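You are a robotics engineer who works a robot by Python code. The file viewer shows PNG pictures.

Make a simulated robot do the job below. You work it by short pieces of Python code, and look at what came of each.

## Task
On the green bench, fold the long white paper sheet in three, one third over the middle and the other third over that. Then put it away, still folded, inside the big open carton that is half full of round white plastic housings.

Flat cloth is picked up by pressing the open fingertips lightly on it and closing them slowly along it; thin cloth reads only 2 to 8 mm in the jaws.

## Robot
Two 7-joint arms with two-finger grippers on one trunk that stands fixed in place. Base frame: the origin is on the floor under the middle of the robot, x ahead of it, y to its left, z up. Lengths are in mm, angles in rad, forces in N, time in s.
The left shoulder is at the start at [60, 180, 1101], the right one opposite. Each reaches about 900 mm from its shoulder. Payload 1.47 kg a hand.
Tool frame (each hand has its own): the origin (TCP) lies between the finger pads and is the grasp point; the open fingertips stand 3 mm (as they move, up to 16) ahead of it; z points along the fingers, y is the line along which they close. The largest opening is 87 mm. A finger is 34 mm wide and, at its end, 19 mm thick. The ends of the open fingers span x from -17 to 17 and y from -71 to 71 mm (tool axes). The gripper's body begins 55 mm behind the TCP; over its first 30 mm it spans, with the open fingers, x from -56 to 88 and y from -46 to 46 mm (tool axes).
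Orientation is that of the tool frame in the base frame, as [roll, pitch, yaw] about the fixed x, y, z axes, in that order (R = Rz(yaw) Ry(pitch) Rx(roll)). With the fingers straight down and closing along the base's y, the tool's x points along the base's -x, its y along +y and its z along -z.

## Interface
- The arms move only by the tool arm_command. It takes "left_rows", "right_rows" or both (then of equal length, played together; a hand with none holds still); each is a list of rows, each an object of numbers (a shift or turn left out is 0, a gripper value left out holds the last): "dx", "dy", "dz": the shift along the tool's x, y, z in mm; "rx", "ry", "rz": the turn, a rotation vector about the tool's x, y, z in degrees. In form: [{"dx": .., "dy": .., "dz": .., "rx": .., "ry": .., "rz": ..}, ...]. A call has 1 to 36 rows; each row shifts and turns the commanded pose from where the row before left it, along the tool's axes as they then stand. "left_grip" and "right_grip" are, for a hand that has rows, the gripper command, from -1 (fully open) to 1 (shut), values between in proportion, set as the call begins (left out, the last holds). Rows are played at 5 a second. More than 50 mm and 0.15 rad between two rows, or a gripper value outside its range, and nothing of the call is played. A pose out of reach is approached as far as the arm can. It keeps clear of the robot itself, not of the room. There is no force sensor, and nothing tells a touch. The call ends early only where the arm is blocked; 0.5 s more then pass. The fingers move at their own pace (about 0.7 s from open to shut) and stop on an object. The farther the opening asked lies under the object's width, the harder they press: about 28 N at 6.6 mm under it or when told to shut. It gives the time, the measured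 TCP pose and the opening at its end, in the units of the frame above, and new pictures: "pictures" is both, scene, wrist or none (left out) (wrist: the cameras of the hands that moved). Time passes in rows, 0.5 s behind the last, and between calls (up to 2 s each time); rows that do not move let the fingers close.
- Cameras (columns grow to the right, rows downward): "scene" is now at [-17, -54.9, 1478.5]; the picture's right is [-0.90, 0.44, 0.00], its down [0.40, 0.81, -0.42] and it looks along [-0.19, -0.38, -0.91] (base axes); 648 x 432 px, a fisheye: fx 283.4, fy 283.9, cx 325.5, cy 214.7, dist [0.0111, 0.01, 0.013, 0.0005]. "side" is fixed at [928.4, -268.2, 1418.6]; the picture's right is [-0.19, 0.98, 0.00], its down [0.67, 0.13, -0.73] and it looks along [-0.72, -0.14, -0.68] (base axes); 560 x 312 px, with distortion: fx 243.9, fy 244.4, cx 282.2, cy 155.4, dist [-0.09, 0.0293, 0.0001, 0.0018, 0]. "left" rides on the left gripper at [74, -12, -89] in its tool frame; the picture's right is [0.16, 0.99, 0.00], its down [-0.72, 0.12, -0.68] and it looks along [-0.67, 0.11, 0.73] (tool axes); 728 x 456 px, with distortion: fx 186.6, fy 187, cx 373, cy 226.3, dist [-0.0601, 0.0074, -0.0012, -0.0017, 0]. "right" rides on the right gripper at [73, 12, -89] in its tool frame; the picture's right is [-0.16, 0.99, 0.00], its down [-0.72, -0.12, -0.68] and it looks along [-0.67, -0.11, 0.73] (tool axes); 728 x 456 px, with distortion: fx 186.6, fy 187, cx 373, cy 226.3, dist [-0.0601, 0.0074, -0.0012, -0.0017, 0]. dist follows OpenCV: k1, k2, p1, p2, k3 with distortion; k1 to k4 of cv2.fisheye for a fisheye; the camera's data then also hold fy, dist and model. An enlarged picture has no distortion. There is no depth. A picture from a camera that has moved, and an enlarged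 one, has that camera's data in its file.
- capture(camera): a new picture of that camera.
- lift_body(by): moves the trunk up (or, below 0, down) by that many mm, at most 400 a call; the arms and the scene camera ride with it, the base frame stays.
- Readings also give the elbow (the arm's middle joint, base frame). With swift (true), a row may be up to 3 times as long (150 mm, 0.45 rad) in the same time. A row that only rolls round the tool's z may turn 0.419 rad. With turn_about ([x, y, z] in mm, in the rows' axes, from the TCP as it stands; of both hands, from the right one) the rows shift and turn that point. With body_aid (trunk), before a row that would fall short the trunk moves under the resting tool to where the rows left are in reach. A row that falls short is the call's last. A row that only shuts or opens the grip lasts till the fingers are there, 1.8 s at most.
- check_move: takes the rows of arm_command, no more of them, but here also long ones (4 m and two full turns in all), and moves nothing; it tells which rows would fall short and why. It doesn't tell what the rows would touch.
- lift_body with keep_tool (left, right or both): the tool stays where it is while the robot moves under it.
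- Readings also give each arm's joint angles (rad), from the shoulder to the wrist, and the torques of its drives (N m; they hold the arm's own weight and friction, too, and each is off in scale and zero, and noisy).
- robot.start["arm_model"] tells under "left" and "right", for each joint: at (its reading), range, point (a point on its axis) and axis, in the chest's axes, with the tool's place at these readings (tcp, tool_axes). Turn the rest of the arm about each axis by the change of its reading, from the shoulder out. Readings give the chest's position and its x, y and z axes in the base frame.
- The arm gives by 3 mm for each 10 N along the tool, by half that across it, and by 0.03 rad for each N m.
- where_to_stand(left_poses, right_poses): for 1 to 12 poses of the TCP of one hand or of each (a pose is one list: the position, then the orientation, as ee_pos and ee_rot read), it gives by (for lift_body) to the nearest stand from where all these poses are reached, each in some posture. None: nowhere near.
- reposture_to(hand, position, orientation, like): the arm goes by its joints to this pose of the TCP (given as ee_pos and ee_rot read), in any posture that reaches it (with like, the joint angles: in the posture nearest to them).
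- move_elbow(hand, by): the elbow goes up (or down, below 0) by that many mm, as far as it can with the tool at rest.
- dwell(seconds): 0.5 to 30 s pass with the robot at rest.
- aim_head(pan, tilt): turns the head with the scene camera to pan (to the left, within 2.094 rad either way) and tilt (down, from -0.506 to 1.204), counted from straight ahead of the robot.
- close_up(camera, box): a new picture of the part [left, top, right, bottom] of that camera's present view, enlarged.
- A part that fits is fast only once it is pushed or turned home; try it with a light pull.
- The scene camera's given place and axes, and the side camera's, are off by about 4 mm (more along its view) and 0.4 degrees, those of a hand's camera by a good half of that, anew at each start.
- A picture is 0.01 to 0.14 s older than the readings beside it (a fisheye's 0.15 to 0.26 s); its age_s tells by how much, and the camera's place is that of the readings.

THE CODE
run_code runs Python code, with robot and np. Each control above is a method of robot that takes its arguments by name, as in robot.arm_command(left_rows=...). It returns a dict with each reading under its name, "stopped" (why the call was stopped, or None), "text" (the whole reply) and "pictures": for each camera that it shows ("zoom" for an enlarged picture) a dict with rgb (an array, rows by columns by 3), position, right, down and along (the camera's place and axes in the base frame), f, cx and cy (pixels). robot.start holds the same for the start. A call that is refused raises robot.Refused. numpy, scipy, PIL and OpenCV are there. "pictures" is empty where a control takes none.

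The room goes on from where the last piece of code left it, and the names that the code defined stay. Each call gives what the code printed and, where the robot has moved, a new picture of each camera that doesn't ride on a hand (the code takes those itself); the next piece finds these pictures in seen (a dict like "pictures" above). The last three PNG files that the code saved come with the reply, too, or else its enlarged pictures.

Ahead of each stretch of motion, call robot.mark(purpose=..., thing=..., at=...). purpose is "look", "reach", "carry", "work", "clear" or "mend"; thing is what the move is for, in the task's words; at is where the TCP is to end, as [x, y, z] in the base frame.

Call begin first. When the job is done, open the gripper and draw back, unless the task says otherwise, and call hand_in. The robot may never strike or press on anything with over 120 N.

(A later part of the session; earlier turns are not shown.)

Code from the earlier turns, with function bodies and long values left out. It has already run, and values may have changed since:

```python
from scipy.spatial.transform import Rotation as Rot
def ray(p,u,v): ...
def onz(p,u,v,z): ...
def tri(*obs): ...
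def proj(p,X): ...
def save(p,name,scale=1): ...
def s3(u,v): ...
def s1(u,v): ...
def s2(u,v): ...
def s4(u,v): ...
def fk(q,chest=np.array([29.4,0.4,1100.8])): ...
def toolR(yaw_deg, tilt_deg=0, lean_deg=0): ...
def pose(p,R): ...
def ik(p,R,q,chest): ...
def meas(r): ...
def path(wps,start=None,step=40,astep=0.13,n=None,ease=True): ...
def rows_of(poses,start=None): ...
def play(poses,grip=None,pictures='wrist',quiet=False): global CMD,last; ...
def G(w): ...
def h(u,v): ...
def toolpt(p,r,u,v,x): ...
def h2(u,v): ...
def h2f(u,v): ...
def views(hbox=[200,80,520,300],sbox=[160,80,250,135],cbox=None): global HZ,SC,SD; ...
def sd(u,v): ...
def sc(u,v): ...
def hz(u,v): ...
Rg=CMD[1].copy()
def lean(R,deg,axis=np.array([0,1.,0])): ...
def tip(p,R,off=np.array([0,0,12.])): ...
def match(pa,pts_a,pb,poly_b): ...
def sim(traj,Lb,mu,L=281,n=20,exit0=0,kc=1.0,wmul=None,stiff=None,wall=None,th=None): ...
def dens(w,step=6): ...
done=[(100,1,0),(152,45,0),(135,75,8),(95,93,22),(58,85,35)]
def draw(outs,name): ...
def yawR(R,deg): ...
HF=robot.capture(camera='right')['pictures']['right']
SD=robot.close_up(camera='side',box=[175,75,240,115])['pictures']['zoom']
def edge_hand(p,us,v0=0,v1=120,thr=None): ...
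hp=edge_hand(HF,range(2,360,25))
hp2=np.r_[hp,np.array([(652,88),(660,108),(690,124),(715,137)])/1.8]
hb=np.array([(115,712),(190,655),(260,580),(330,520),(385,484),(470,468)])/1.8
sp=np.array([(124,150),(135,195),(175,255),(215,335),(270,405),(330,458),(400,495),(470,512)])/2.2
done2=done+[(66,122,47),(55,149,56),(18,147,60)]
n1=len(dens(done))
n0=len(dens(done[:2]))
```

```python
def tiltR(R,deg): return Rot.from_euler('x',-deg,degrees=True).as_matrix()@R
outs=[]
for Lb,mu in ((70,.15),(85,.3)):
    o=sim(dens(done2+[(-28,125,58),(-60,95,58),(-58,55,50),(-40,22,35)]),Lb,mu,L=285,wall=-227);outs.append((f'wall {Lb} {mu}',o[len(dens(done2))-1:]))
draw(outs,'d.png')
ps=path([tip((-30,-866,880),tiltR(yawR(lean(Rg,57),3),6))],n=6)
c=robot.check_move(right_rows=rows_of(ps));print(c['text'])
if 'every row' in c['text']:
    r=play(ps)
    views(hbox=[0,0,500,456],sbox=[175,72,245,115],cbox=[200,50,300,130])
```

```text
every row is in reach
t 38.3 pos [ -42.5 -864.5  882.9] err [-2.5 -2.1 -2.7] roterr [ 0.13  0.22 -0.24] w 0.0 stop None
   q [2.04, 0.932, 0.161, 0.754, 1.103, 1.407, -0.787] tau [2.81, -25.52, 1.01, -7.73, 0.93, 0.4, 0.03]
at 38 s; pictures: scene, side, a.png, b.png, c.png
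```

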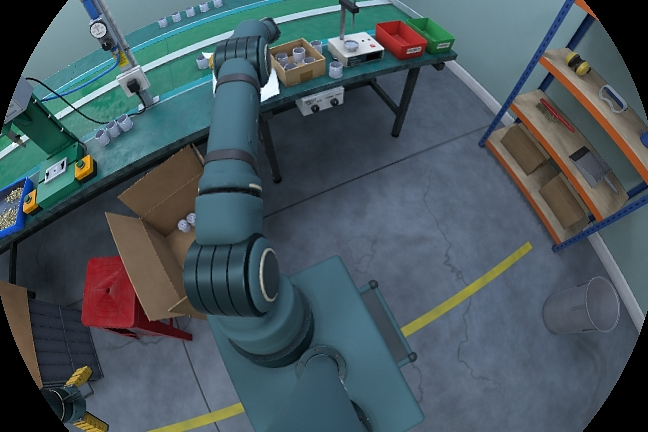

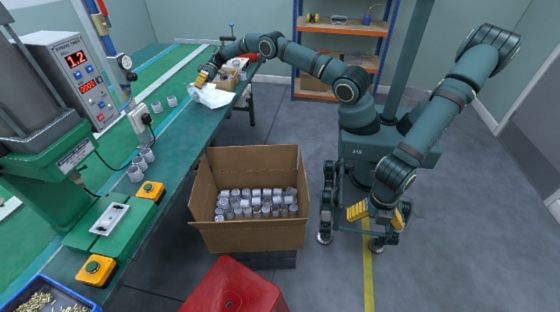

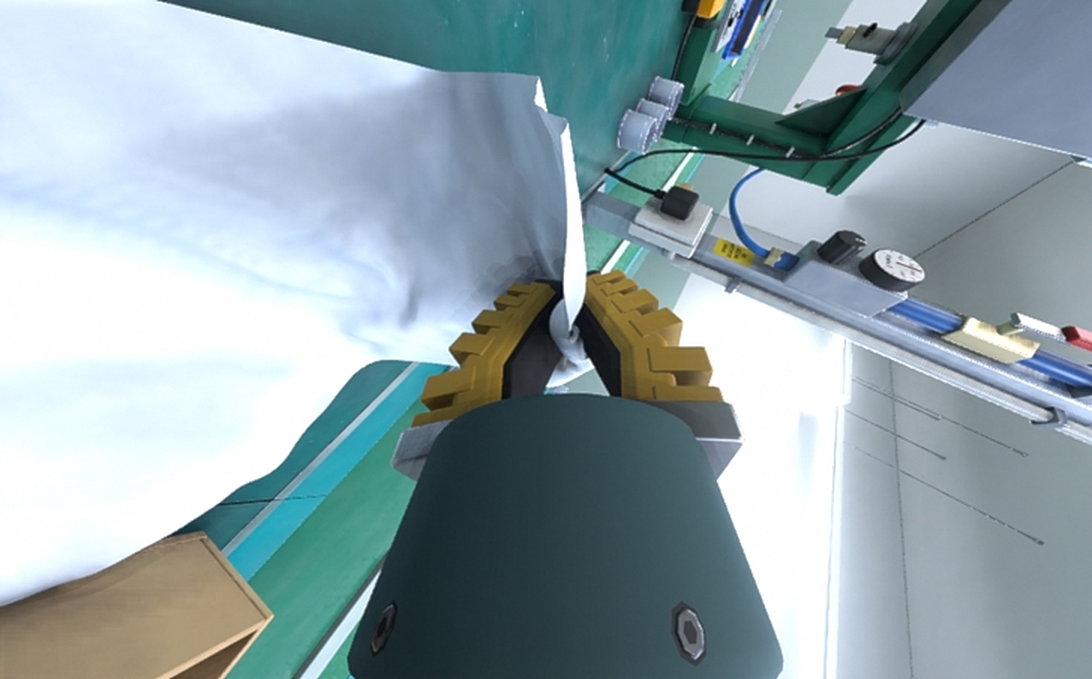

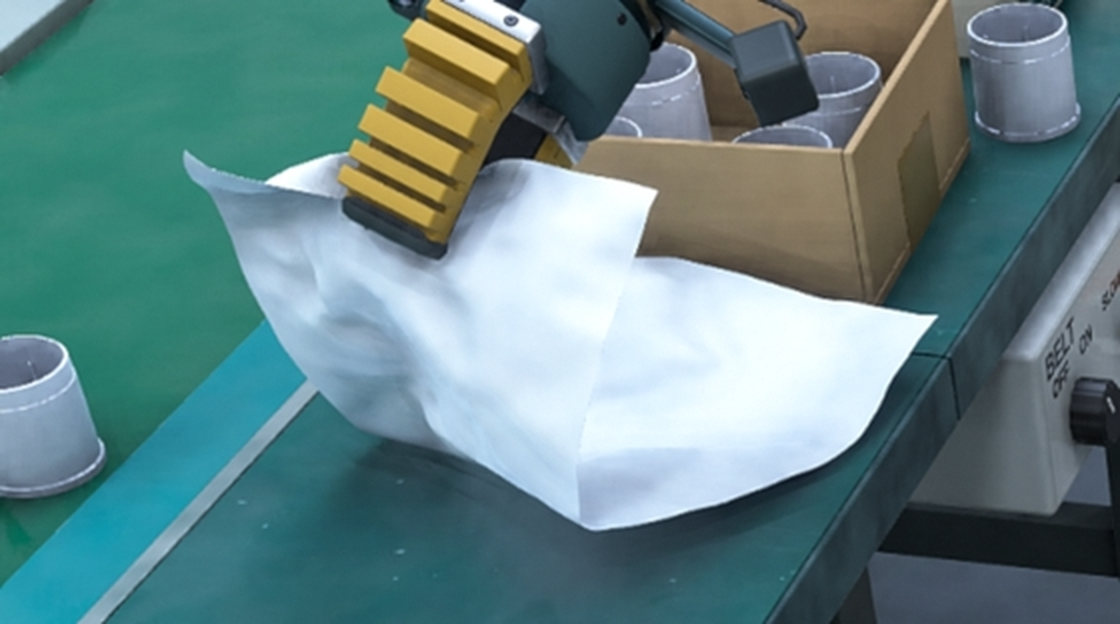

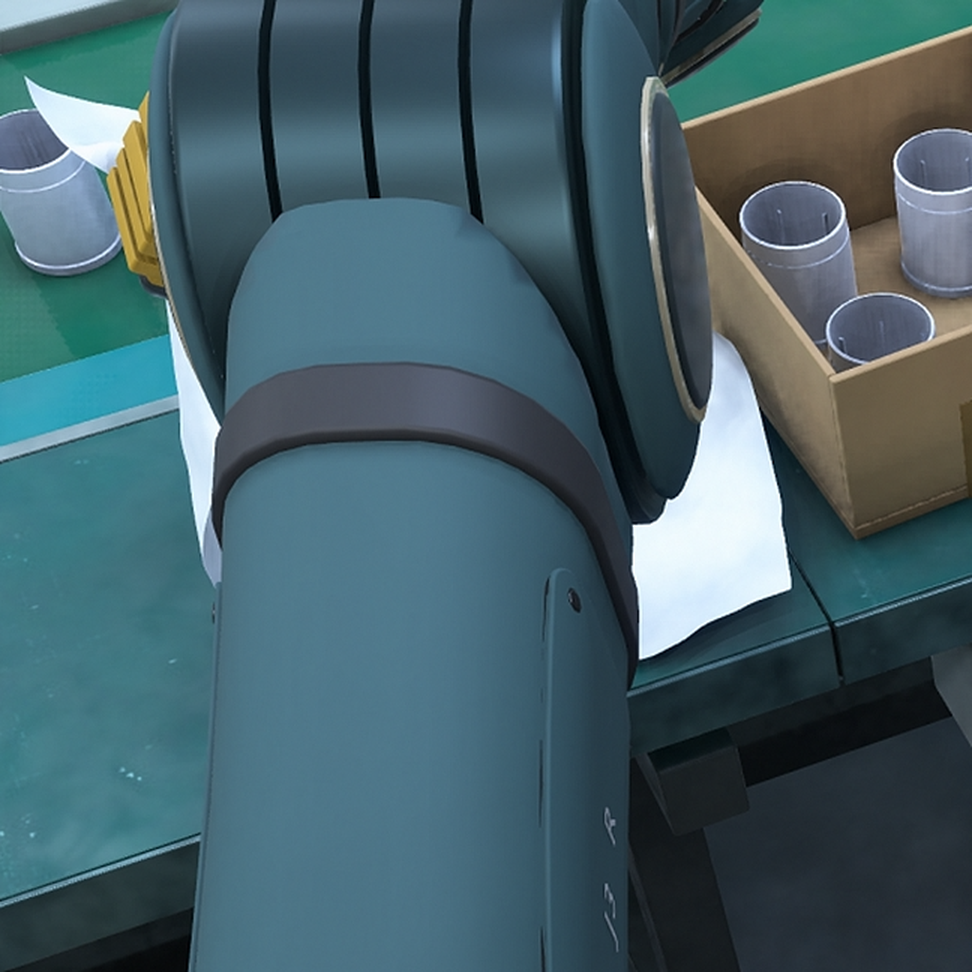

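```python
ps=path([tip((-52,-863,855),tiltR(yawR(lean(Rg,55),1),4)),tip((-55,-862,822),tiltR(yawR(lean(Rg,50),-2),2))],n=8)
c=robot.check_move(right_rows=rows_of(ps));print(c['text'])
if 'every row' in c['text']:
    r=play(ps)
    views(hbox=[0,0,500,456],sbox=[175,77,245,120],cbox=[190,50,290,130])
```

```text
every row is in reach
t 40.1 pos [ -62.5 -857.4  828.1] err [ 1.4  0.5 -0.9] roterr [-0.03 -0.3   0.04] w 0.0 stop None
   q [2.032, 0.953, 0.108, 0.819, 1.072, 1.283, -0.796] tau [4.23, -24.96, 0.14, -7.47, 0.78, 0.43, -0.04]
at 40 s; pictures: scene, side, a.png, b.png, c.png
```

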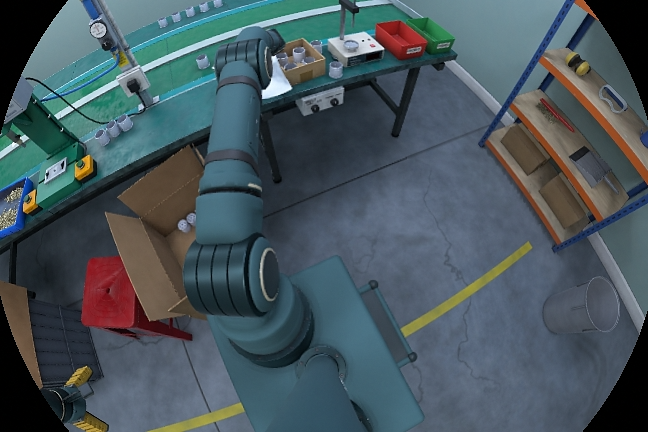

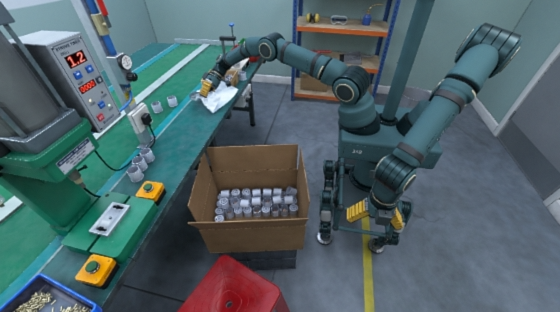

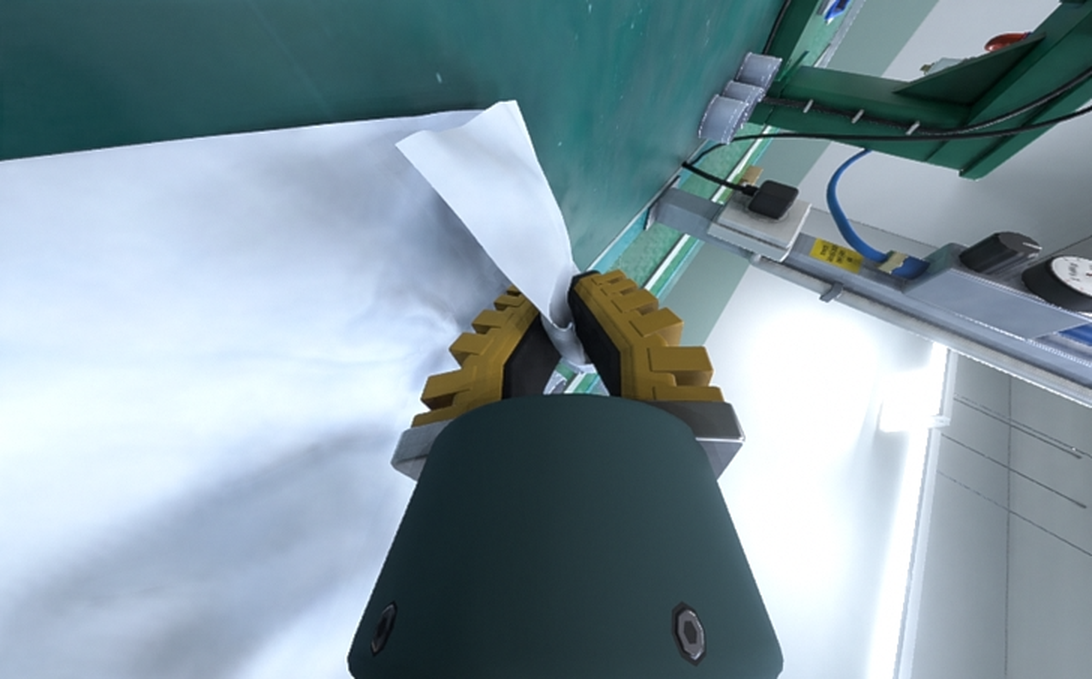

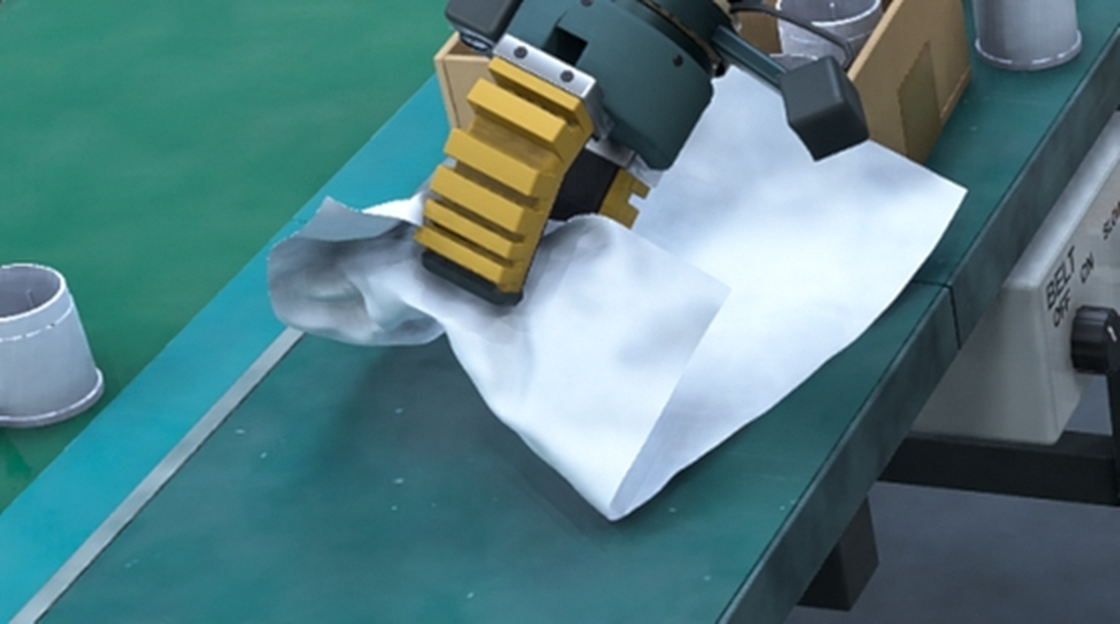

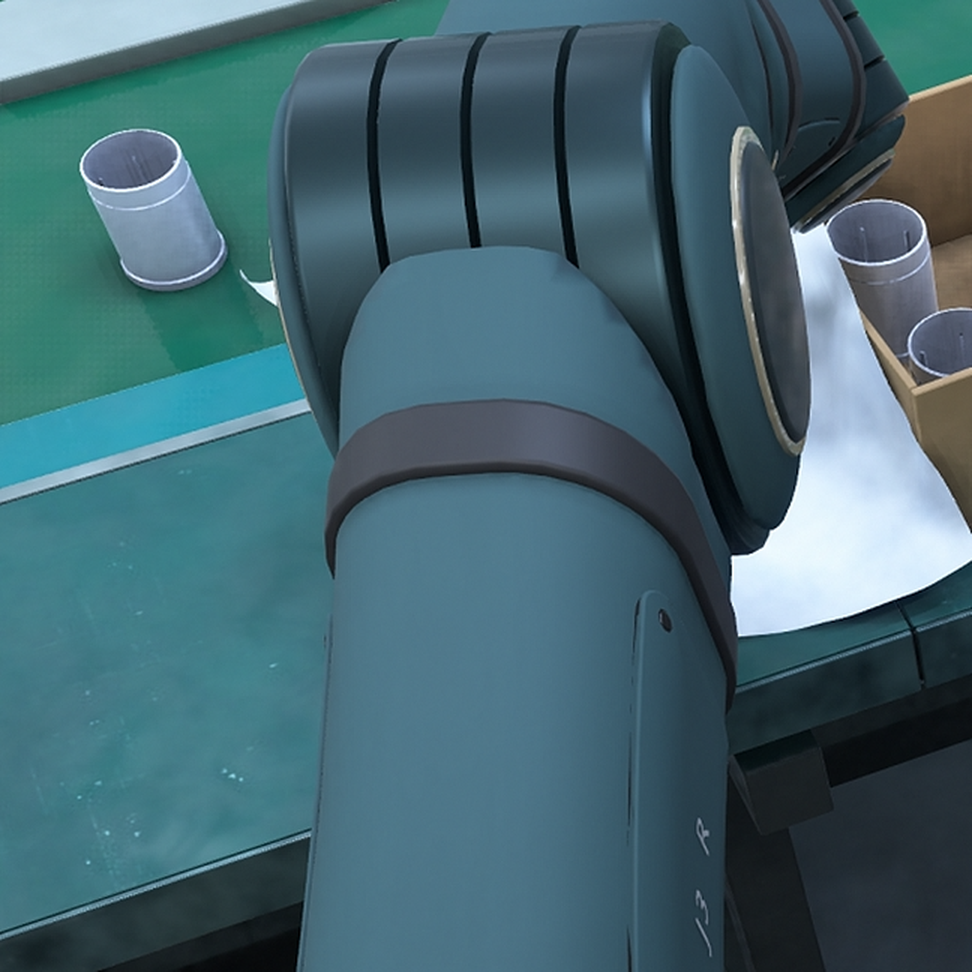

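```python
HF=robot.capture(camera='right')['pictures']['right'];save(HF,'a.png',1.8)
SD=robot.close_up(camera='side',box=[180,75,245,118])['pictures']['zoom'];save(SD,'b.png',2.4)
SC=robot.close_up(camera='scene',box=[240,40,320,110])['pictures']['zoom'];save(SC,'c.png',1.5)
```

```text
at 40 s; pictures: a.png, b.png, c.png
```

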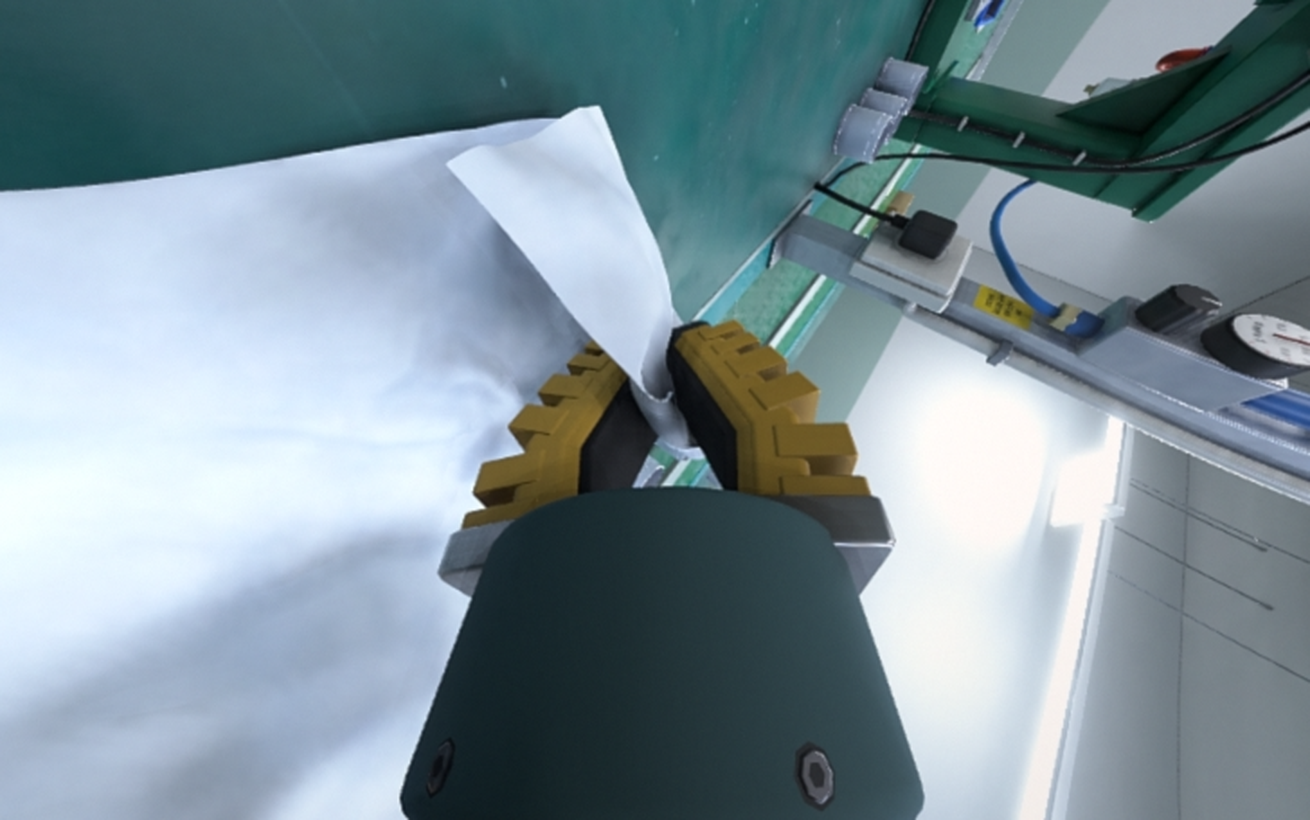

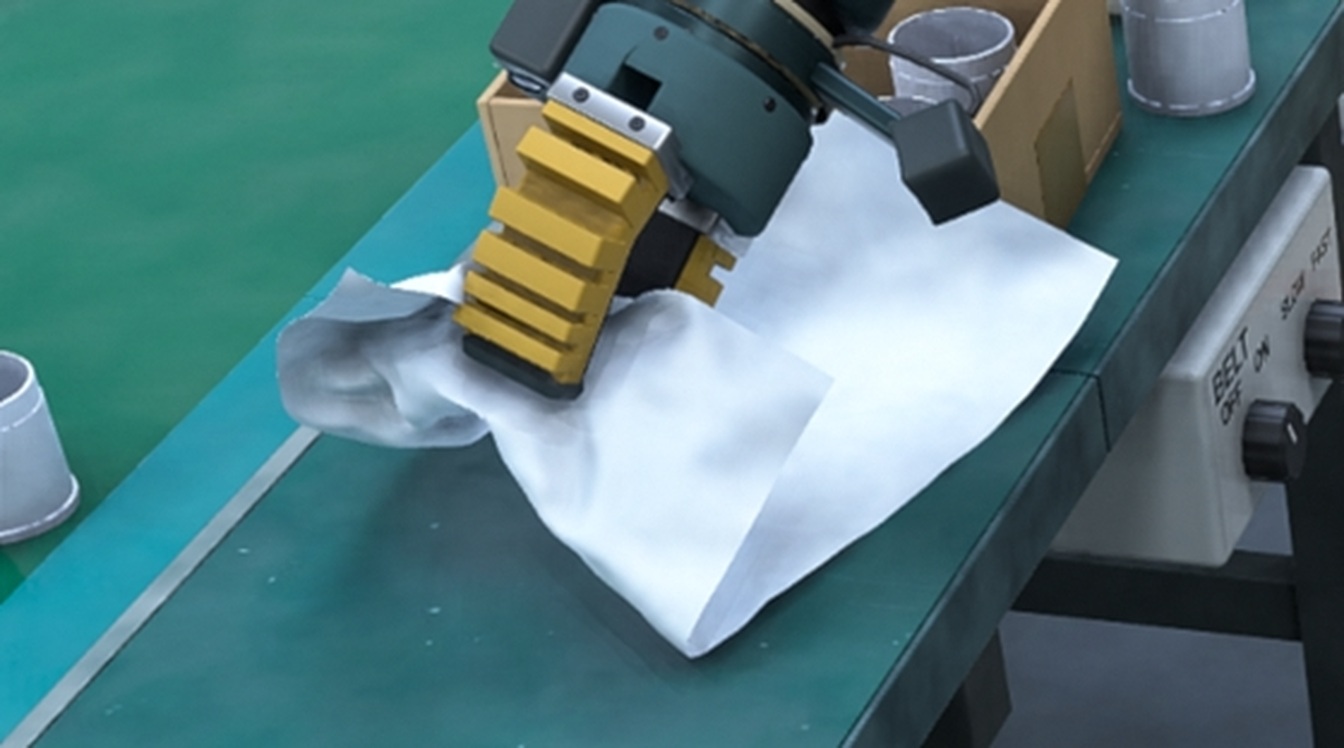

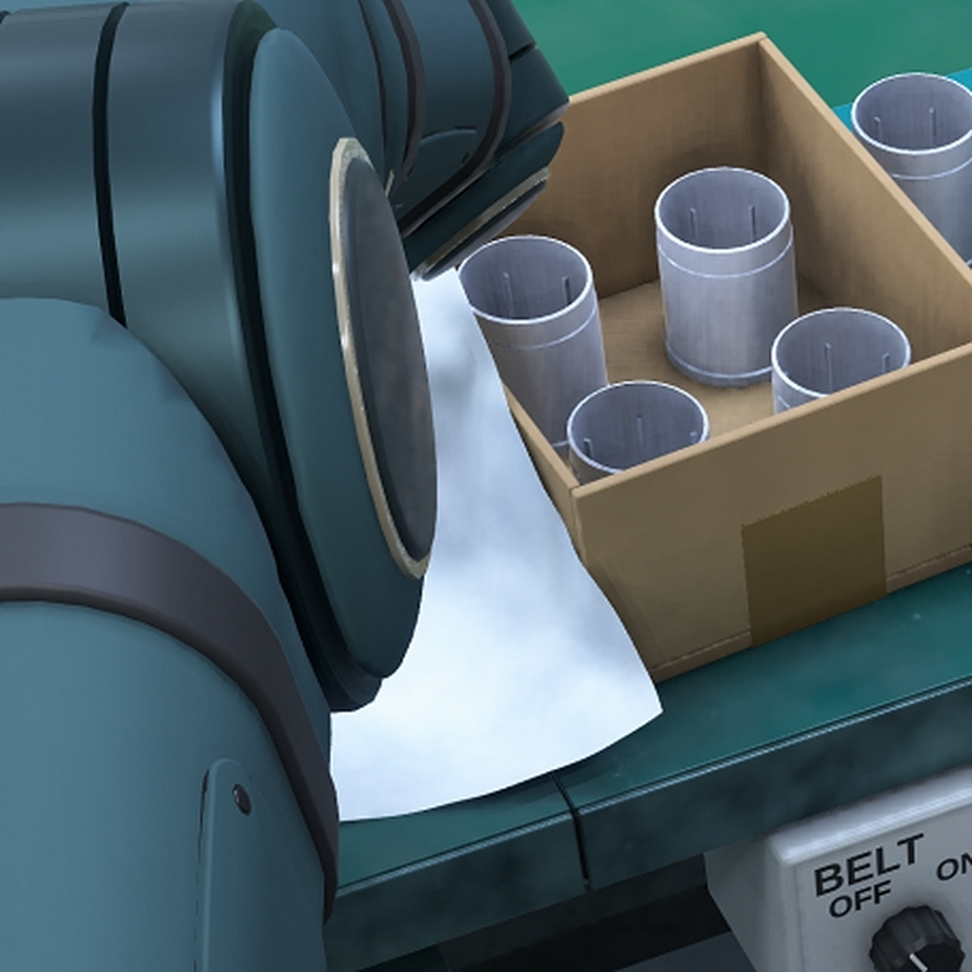

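```python
def hf(u,v): return (HF,u/1.8,v/1.8)
def sd(u,v,k=2.4): return (SD,u/k,v/k)
print('NF corner',tri(hf(447,163),sd(833,379)))
print('kink',tri(hf(590,108),sd(692,657)),tri(hf(600,107),sd(686,645)))
print('FF',tri(sd(1117,260),sc(662,712)))
hp=np.array([(0,190),(120,182),(250,162),(380,140),(470,127),(550,118),(590,108)])/1.8
sp=np.array([(1117,260),(1060,365),(985,440),(885,522),(775,598),(735,635),(700,657)])/2.4
for a,o in zip(sp,match(SD,sp,HF,hp)): print(a*2.4,o)
hp=np.array([(600,107),(620,160),(640,210),(662,255),(672,300),(678,325)])/1.8
sp=np.array([(686,655),(630,605),(580,560),(545,525),(492,432)])/2.4
for a,o in zip(sp,match(SD,sp,HF,hp)): print('ridge',a*2.4,o)
for uv in [(347,268),(277,345),(290,415),(390,447),(470,442)]:
    o,d=ray(*sd(*uv));print(uv,[(o+d*(y-o[1])/d[1]).round() for y in (-900,-920,-940)])
```

```text
NF corner (array([ -87. , -777.8,  812.2]), [1.4, 1.4])
kink (array([ -14.4, -803.9,  758.3]), [2.2, 2.2]) (array([ -13.4, -803.8,  762.7]), [1.6, 1.6])
FF (array([-237.8, -745.7,  781.4]), [5.2, 5.2])
[1117.  260.] (array([-122.4, -731.4,  837.9]), [33.0, 33.0])
[1060.  365.] (array([-128. , -747.3,  797.6]), [24.1, 24.1])
[985. 440.] (array([-130.2, -764.1,  768.2]), [12.1, 12.1])
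[885. 522.] (array([-117.3, -783.1,  744.5]), [0.0, 0.0])
[775. 598.] (array([ -61.5, -796.5,  749.4]), [0.0, 0.0])
[735. 635.] (array([ -42.8, -802.1,  747.2]), [0.0, 0.0])
[700. 657.] (array([ -26.9, -806.3,  748.9]), [0.0, 0.0])
ridge [686. 655.] (array([ -11.8, -804.1,  760.6]), [2.2, 2.2])
ridge [630. 605.] (array([ -16.3, -819. ,  772.1]), [0.0, 0.0])
ridge [580. 560.] (array([ -20.1, -833.7,  783.1]), [0.1, 0.1])
ridge [545. 525.] (array([ -22.7, -843.7,  792.2]), [0.1, 0.1])
ridge [492. 432.] (array([ -37.1, -861.4,  811.5]), [1.4, 1.4])
(347, 268) [array([ -46., -900.,  857.]), array([ -77., -920.,  839.]), array([-108., -940.,  821.])]
(277, 345) [array([  -2., -900.,  856.]), array([ -32., -920.,  838.]), array([ -61., -940.,  820.])]
(290, 415) [array([   1., -900.,  836.]), array([ -28., -920.,  817.]), array([ -58., -940.,  799.])]
(390, 447) [array([ -43., -900.,  801.]), array([ -73., -920.,  781.]), array([-104., -940.,  761.])]
(470, 442) [array([ -85., -900.,  778.]), array([-117., -920.,  758.]), array([-150., -940.,  738.])]
at 40 s; pictures: none, as the robot has not moved
```

```python
outs=[]
pre=[(100,1,0),(152,45,0),(135,75,8),(95,120,40),(110,170,70)]
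for nm,pl in {'A':[(110,190,90),(70,150,95),(70,100,90),(85,55,82),(90,35,70)],'B':[(130,240,90),(110,230,100),(85,150,100),(80,100,92),(90,55,82),(95,35,70)]}.items():
  for Lb,mu in ((70,.15),(50,.3)):
    for ex in (10,60):
        o=sim(dens(pre+pl),Lb,mu,L=285,exit0=ex);outs.append((f'{nm} {Lb} {mu} ex{ex}',o[len(dens(pre))-1:]))
draw(outs,'a.png')
```

```text
at 40 s; pictures: a.png
```

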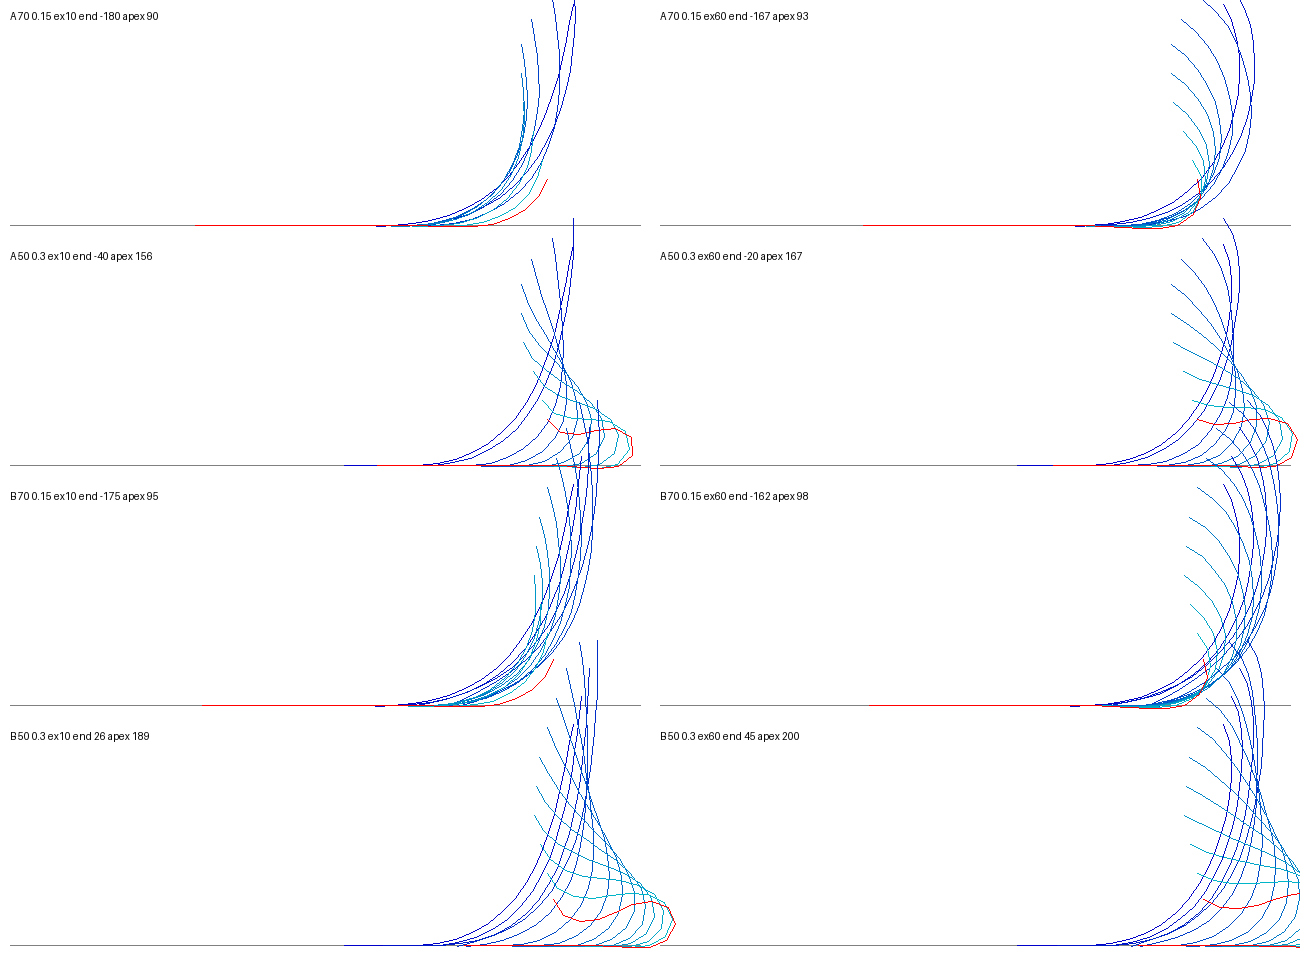

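```python
robot.mark(purpose='mend',thing='paper sheet: draw it off the small box and let it hang evenly',at=[85,-860,980])
ps=path([tip((5,-862,872),yawR(lean(Rg,60),0)),tip((65,-864,935),yawR(lean(Rg,78),2)),tip((95,-866,978),yawR(lean(Rg,92),3))],step=28,astep=.09)
c=robot.check_move(right_rows=rows_of(ps));print(len(ps),c['text'])
if 'every row' in c['text']:
    r=play(ps)
    views(hbox=[0,0,500,456],sbox=[150,55,250,125],cbox=[150,30,285,140])
```

```text
10 every row is in reach
t 42.7 pos [  83.2 -865.6  975.8] err [-0.2 -2.5 -1.5] roterr [ 0.18 -0.03  0.13] w 0.0 stop None
   q [2.011, 0.881, 0.415, 0.913, 1.401, 1.497, -0.597] tau [1.98, -24.27, 3.29, -7.98, 0.98, 0.73, 0.02]
at 44 s; pictures: scene, side, a.png, b.png, c.png
```

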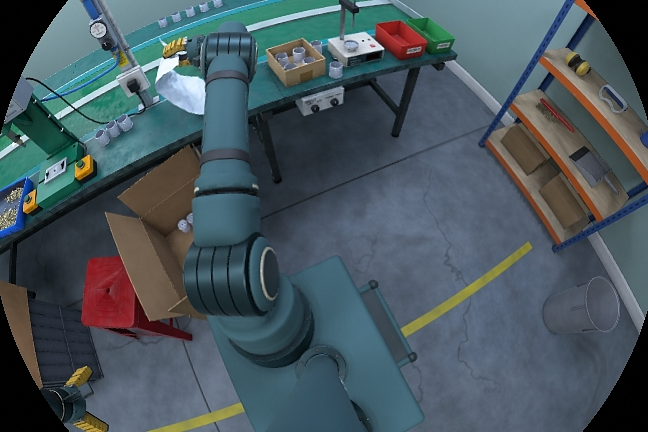

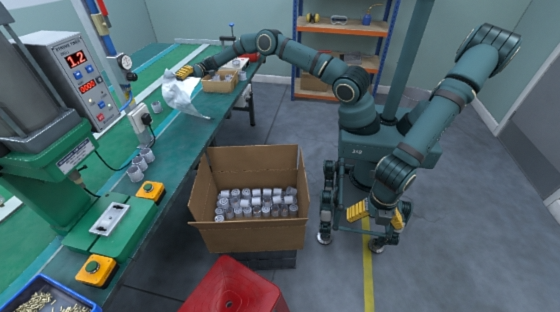

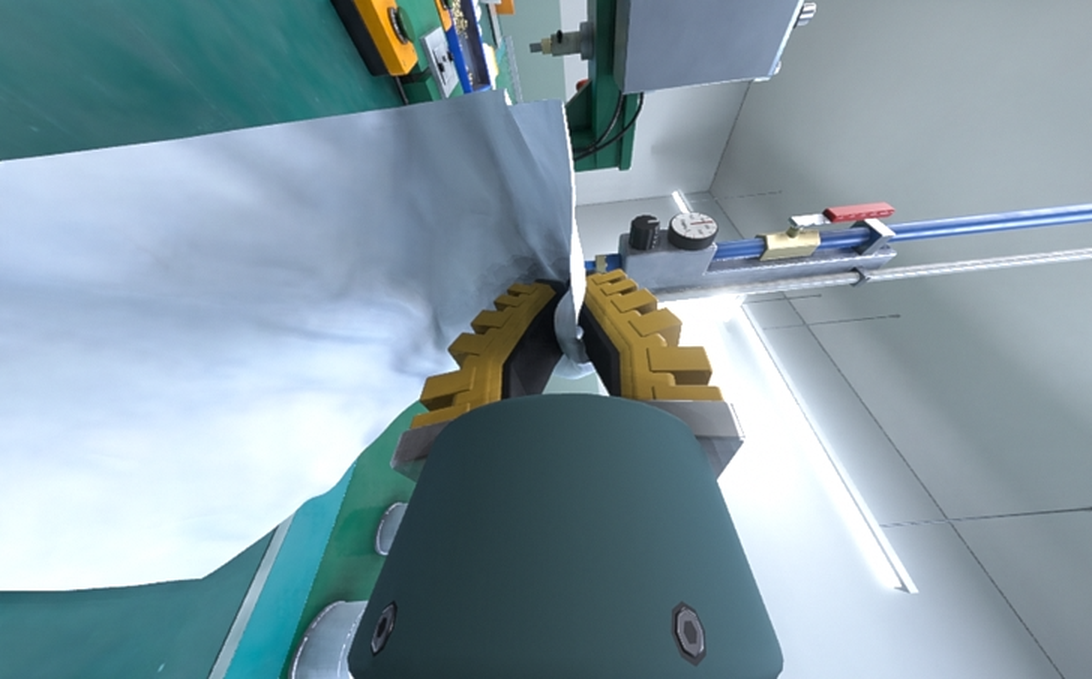

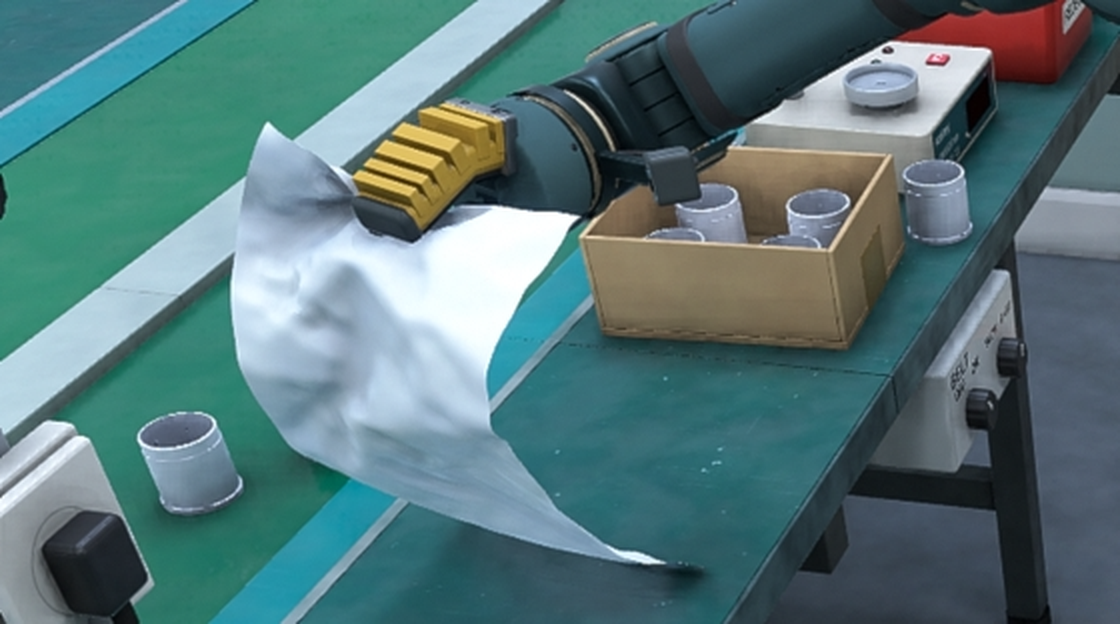

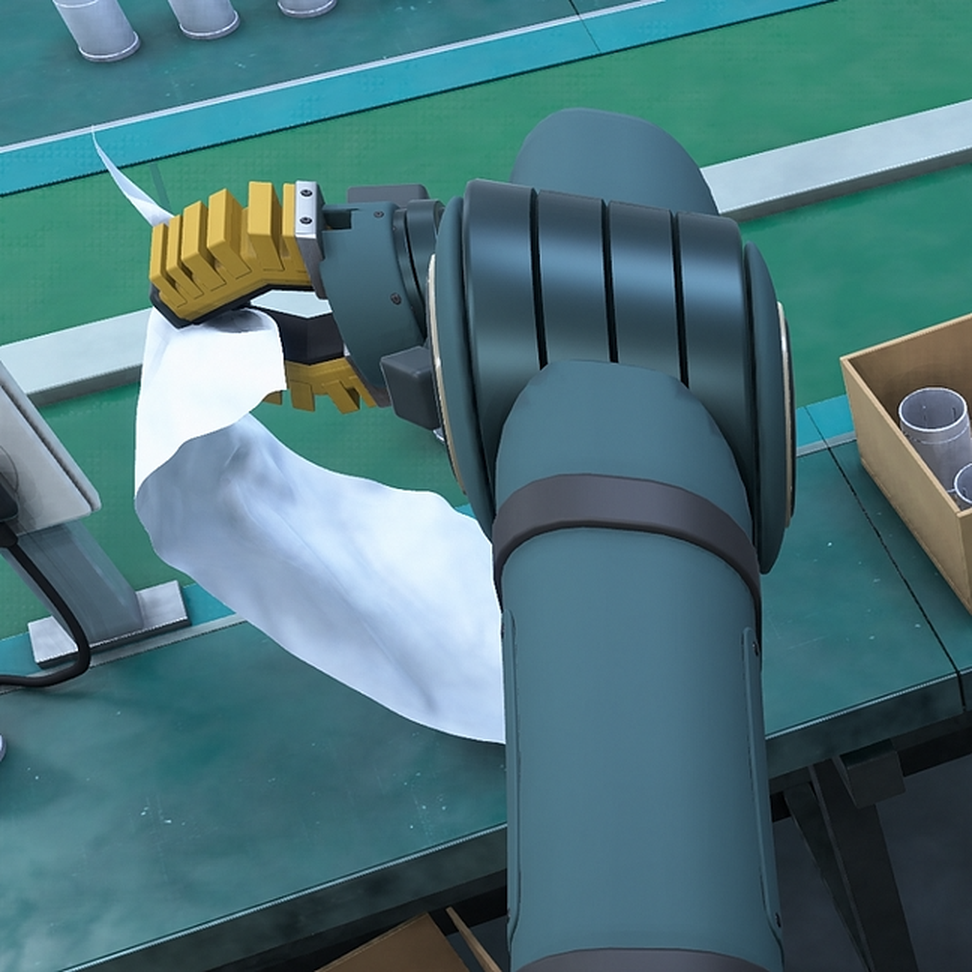

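```python
HF=robot.capture(camera='right')['pictures']['right'];save(HF,'a.png',1.8)
SD=robot.close_up(camera='side',box=[150,55,250,125])['pictures']['zoom'];save(SD,'b.png',2)
SC=robot.close_up(camera='scene',box=[150,30,285,140])['pictures']['zoom'];save(SC,'c.png',1.5)
```

```text
at 47 s; pictures: a.png, b.png, c.png
```

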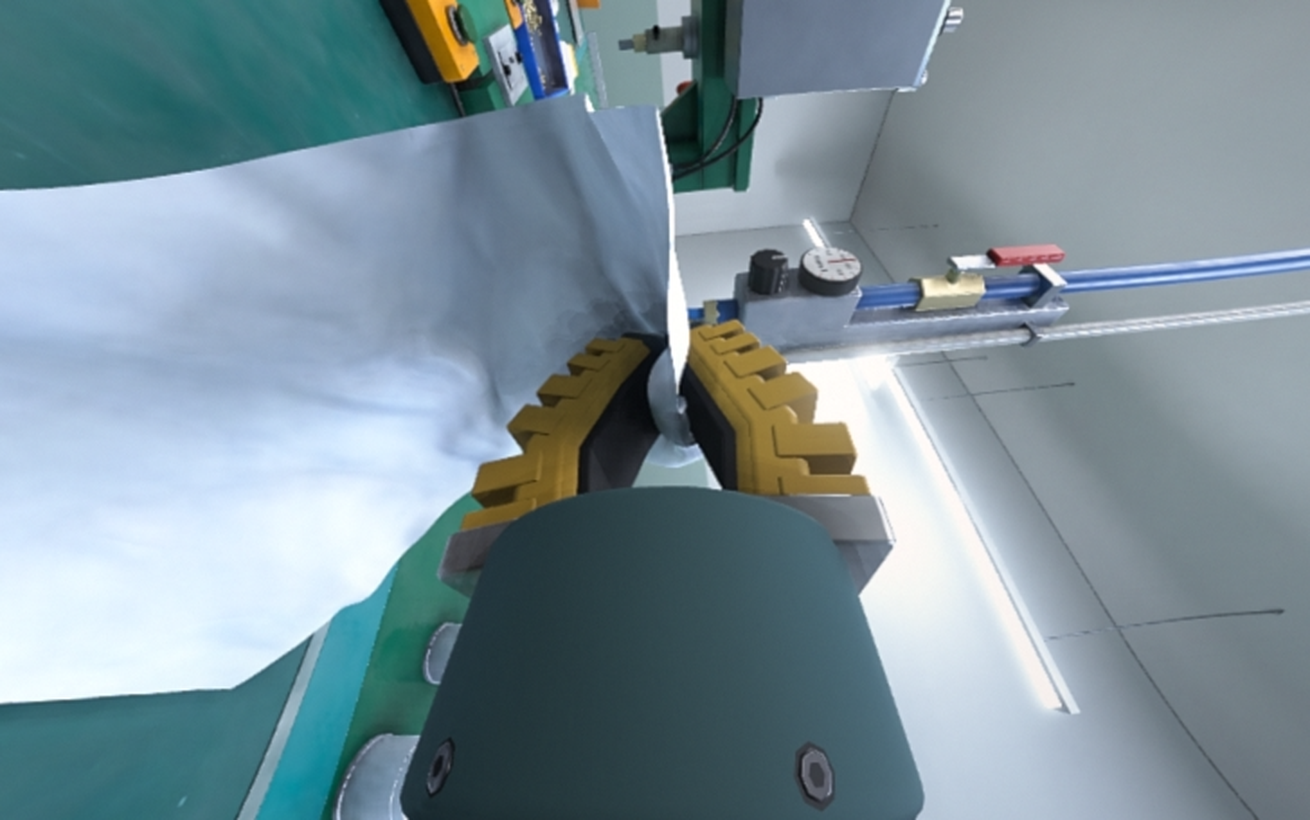

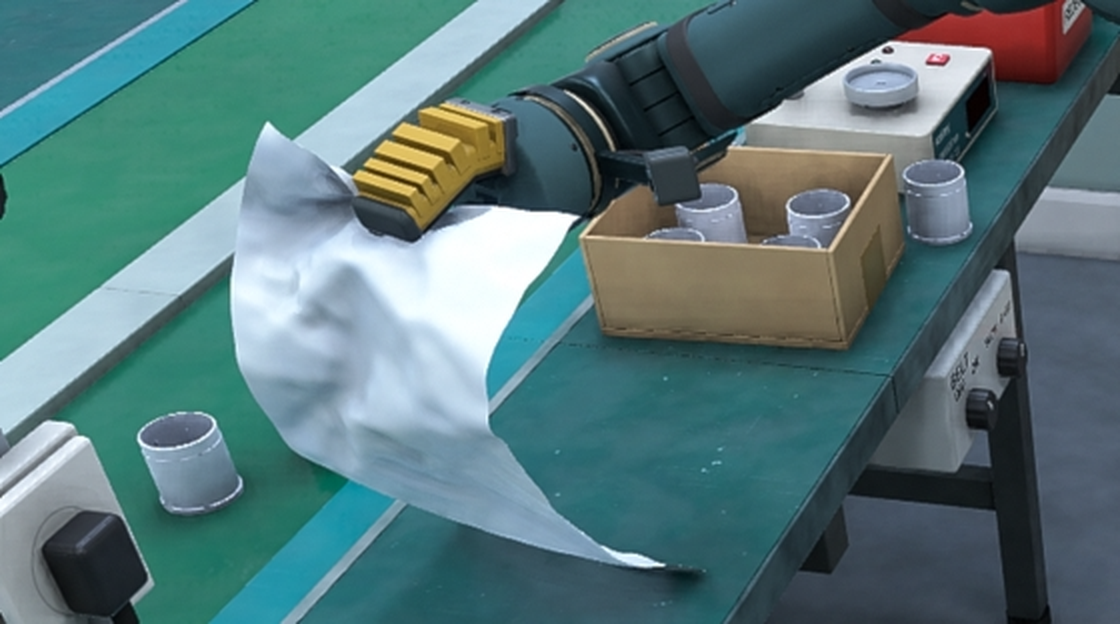

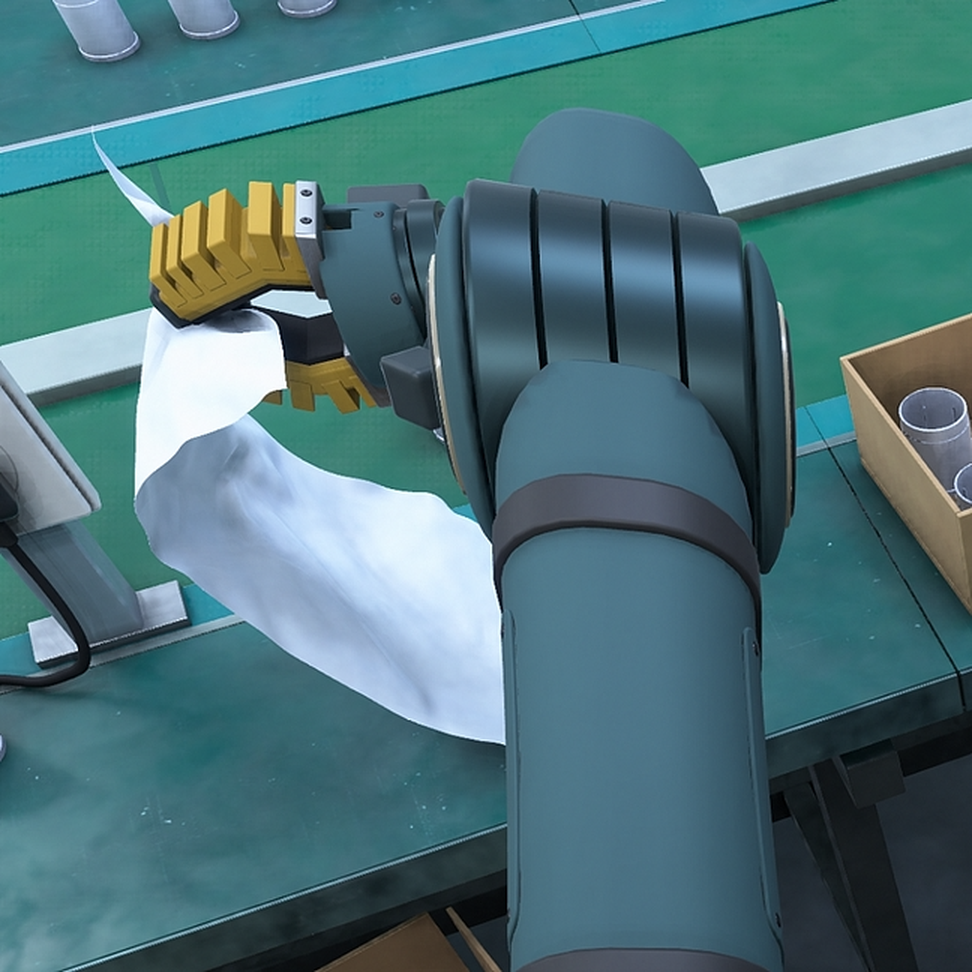

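```python
print('NF',tri(sd(580,216,2),sc(287,388),hf(657,107)),'NB',tri(sd(267,122,2),sc(93,125)))
scf=np.array([(287,388),(215,425),(165,465),(137,500),(160,560),(240,617),(330,670),(420,720),(505,743),(540,750)])/1.5
sp=np.array([(580,216),(530,290),(490,365),(490,425),(540,485),(600,540),(668,566)])/2
hfr=np.array([(0,190),(150,175),(300,148),(450,118),(585,95),(600,110),(657,107)])/1.8
for a,o,o2 in zip(sp,match(SD,sp,SC,scf),match(SD,sp,HF,hfr)): print('front',a*2,o,o2)
hb=np.array([(480,490),(400,565),(335,612),(232,689)])/1.8
sp=np.array([(267,122),(240,215),(232,300),(243,375),(290,445),(340,475),(400,498),(480,528),(560,550)])/2
scb=np.array([(245,415),(300,460),(380,485),(430,492),(475,518),(500,540)])/1.5
for a,o,o2 in zip(sp,match(SD,sp,HF,hb),match(SD,sp,SC,scb)): print('back',a*2,o,o2)
print('hand-scene back',match(HF,hb,SC,scb))
print('FF on bench',onz(*sd(668,566,2),754).round())
```

```text
NF (array([  59.4, -783.8,  980.8]), [4.4, 6.5, 2.8]) NB (array([  90.3, -911.7, 1032. ]), [5.4, 5.4])
front [580. 216.] (array([  90.5, -761.9,  993.8]), [0.0, 0.0]) (array([  54.9, -782.8,  975.8]), [0.0, 0.0])
front [530. 290.] (array([ 126.2, -775.2,  973.1]), [0.0, 0.0]) (array([ 101.1, -791. ,  959. ]), [0.1, 0.1])
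front [490. 365.] (array([ 145.7, -793.7,  943.1]), [0.1, 0.1]) (array([ 138.2, -798.8,  938.7]), [0.0, 0.0])
front [490. 425.] (array([ 146.7, -802.1,  911.1]), [0.1, 0.1]) (array([ 148.3, -801.1,  912.3]), [0.0, 0.0])
front [540. 485.] (array([ 123. , -800.3,  863.6]), [0.1, 0.1]) (array([ 127.3, -797.3,  866.7]), [0.1, 0.1])
front [600. 540.] (array([  89.3, -796.4,  809.7]), [0.1, 0.1]) (array([ 106.2, -790.2,  822.4]), [4.0, 4.0])
front [668. 566.] (array([  37.8, -792.4,  762.6]), [3.1, 3.1]) (array([ 104.6, -775. ,  811.1]), [21.7, 21.7])
back [267. 122.] (array([  55.9, -902.8,  961.7]), [59.5, 59.5]) (array([  89.7, -888. ,  982.1]), [49.8, 49.8])
back [240. 215.] (array([  69.4, -932.3,  927.9]), [47.7, 47.7]) (array([  94.7, -922.8,  947.8]), [36.4, 36.4])
back [232. 300.] (array([  80.4, -953.6,  897.4]), [34.2, 34.2]) (array([  99.4, -947.8,  917.2]), [21.5, 21.5])
back [243. 375.] (array([  88.4, -965.4,  871.5]), [19.2, 19.2]) (array([ 103.5, -960.8,  892. ]), [5.7, 5.7])
back [290. 445.] (array([  90.4, -961.6,  849.3]), [0.0, 0.0]) (array([  82.3, -968.4,  843.8]), [0.0, 0.0])
back [340. 475.] (array([  53.3, -967.8,  807.9]), [0.0, 0.0]) (array([  27.9, -988.1,  790.1]), [0.0, 0.0])
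back [400. 498.] (array([  20.9, -959.7,  773.9]), [0.1, 0.1]) (array([  11.8, -968.1,  770.7]), [3.5, 3.5])
back [480. 528.] (array([  -4.8, -941.9,  746.3]), [11.0, 11.0]) (array([  14.7, -927.3,  775.9]), [22.1, 22.1])
back [560. 550.] (array([  -4.3, -910.6,  750.3]), [33.1, 33.1]) (array([  18.3, -883.3,  786. ]), [38.7, 38.7])
hand-scene back [(array([  85.5, -945.4,  861.7]), [0.0, 0.0]), (array([  42.4, -917.5,  850.8]), [0.1, 0.1]), (array([  23.5, -898.5,  846.8]), [0.0, 0.0]), (array([   5.7, -888.8,  829.4]), [3.4, 3.4])]
FF on bench [  30. -795.  754.]
at 47 s; pictures: none, as the robot has not moved
```

```python
robot.mark(purpose='work',thing='fold the near third of the paper sheet over the middle',at=[75,-860,790])
ps=path([tip((92,-866,915),yawR(lean(Rg,92),2)),tip((88,-866,852),yawR(lean(Rg,88),0))],n=9)
c=robot.check_move(right_rows=rows_of(ps));print(len(ps),c['text'])
if 'every row' in c['text']:
    r=play(ps)
    views(hbox=[0,0,500,456],sbox=[155,72,245,132],cbox=[150,50,285,150])
```

```text
9 every row is in reach
t 49.7 pos [  74.9 -860.2  851.2] err [-1.6  2.3 -0.9] roterr [-0.2   0.02  0.18] w 0.0 stop None
   q [1.981, 1.061, 0.375, 0.881, 1.368, 1.44, -0.77] tau [2.95, -24.84, 3.21, -7.17, 0.99, 0.7, 0.01]
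at 50 s; pictures: scene, side, a.png, b.png, c.png
```

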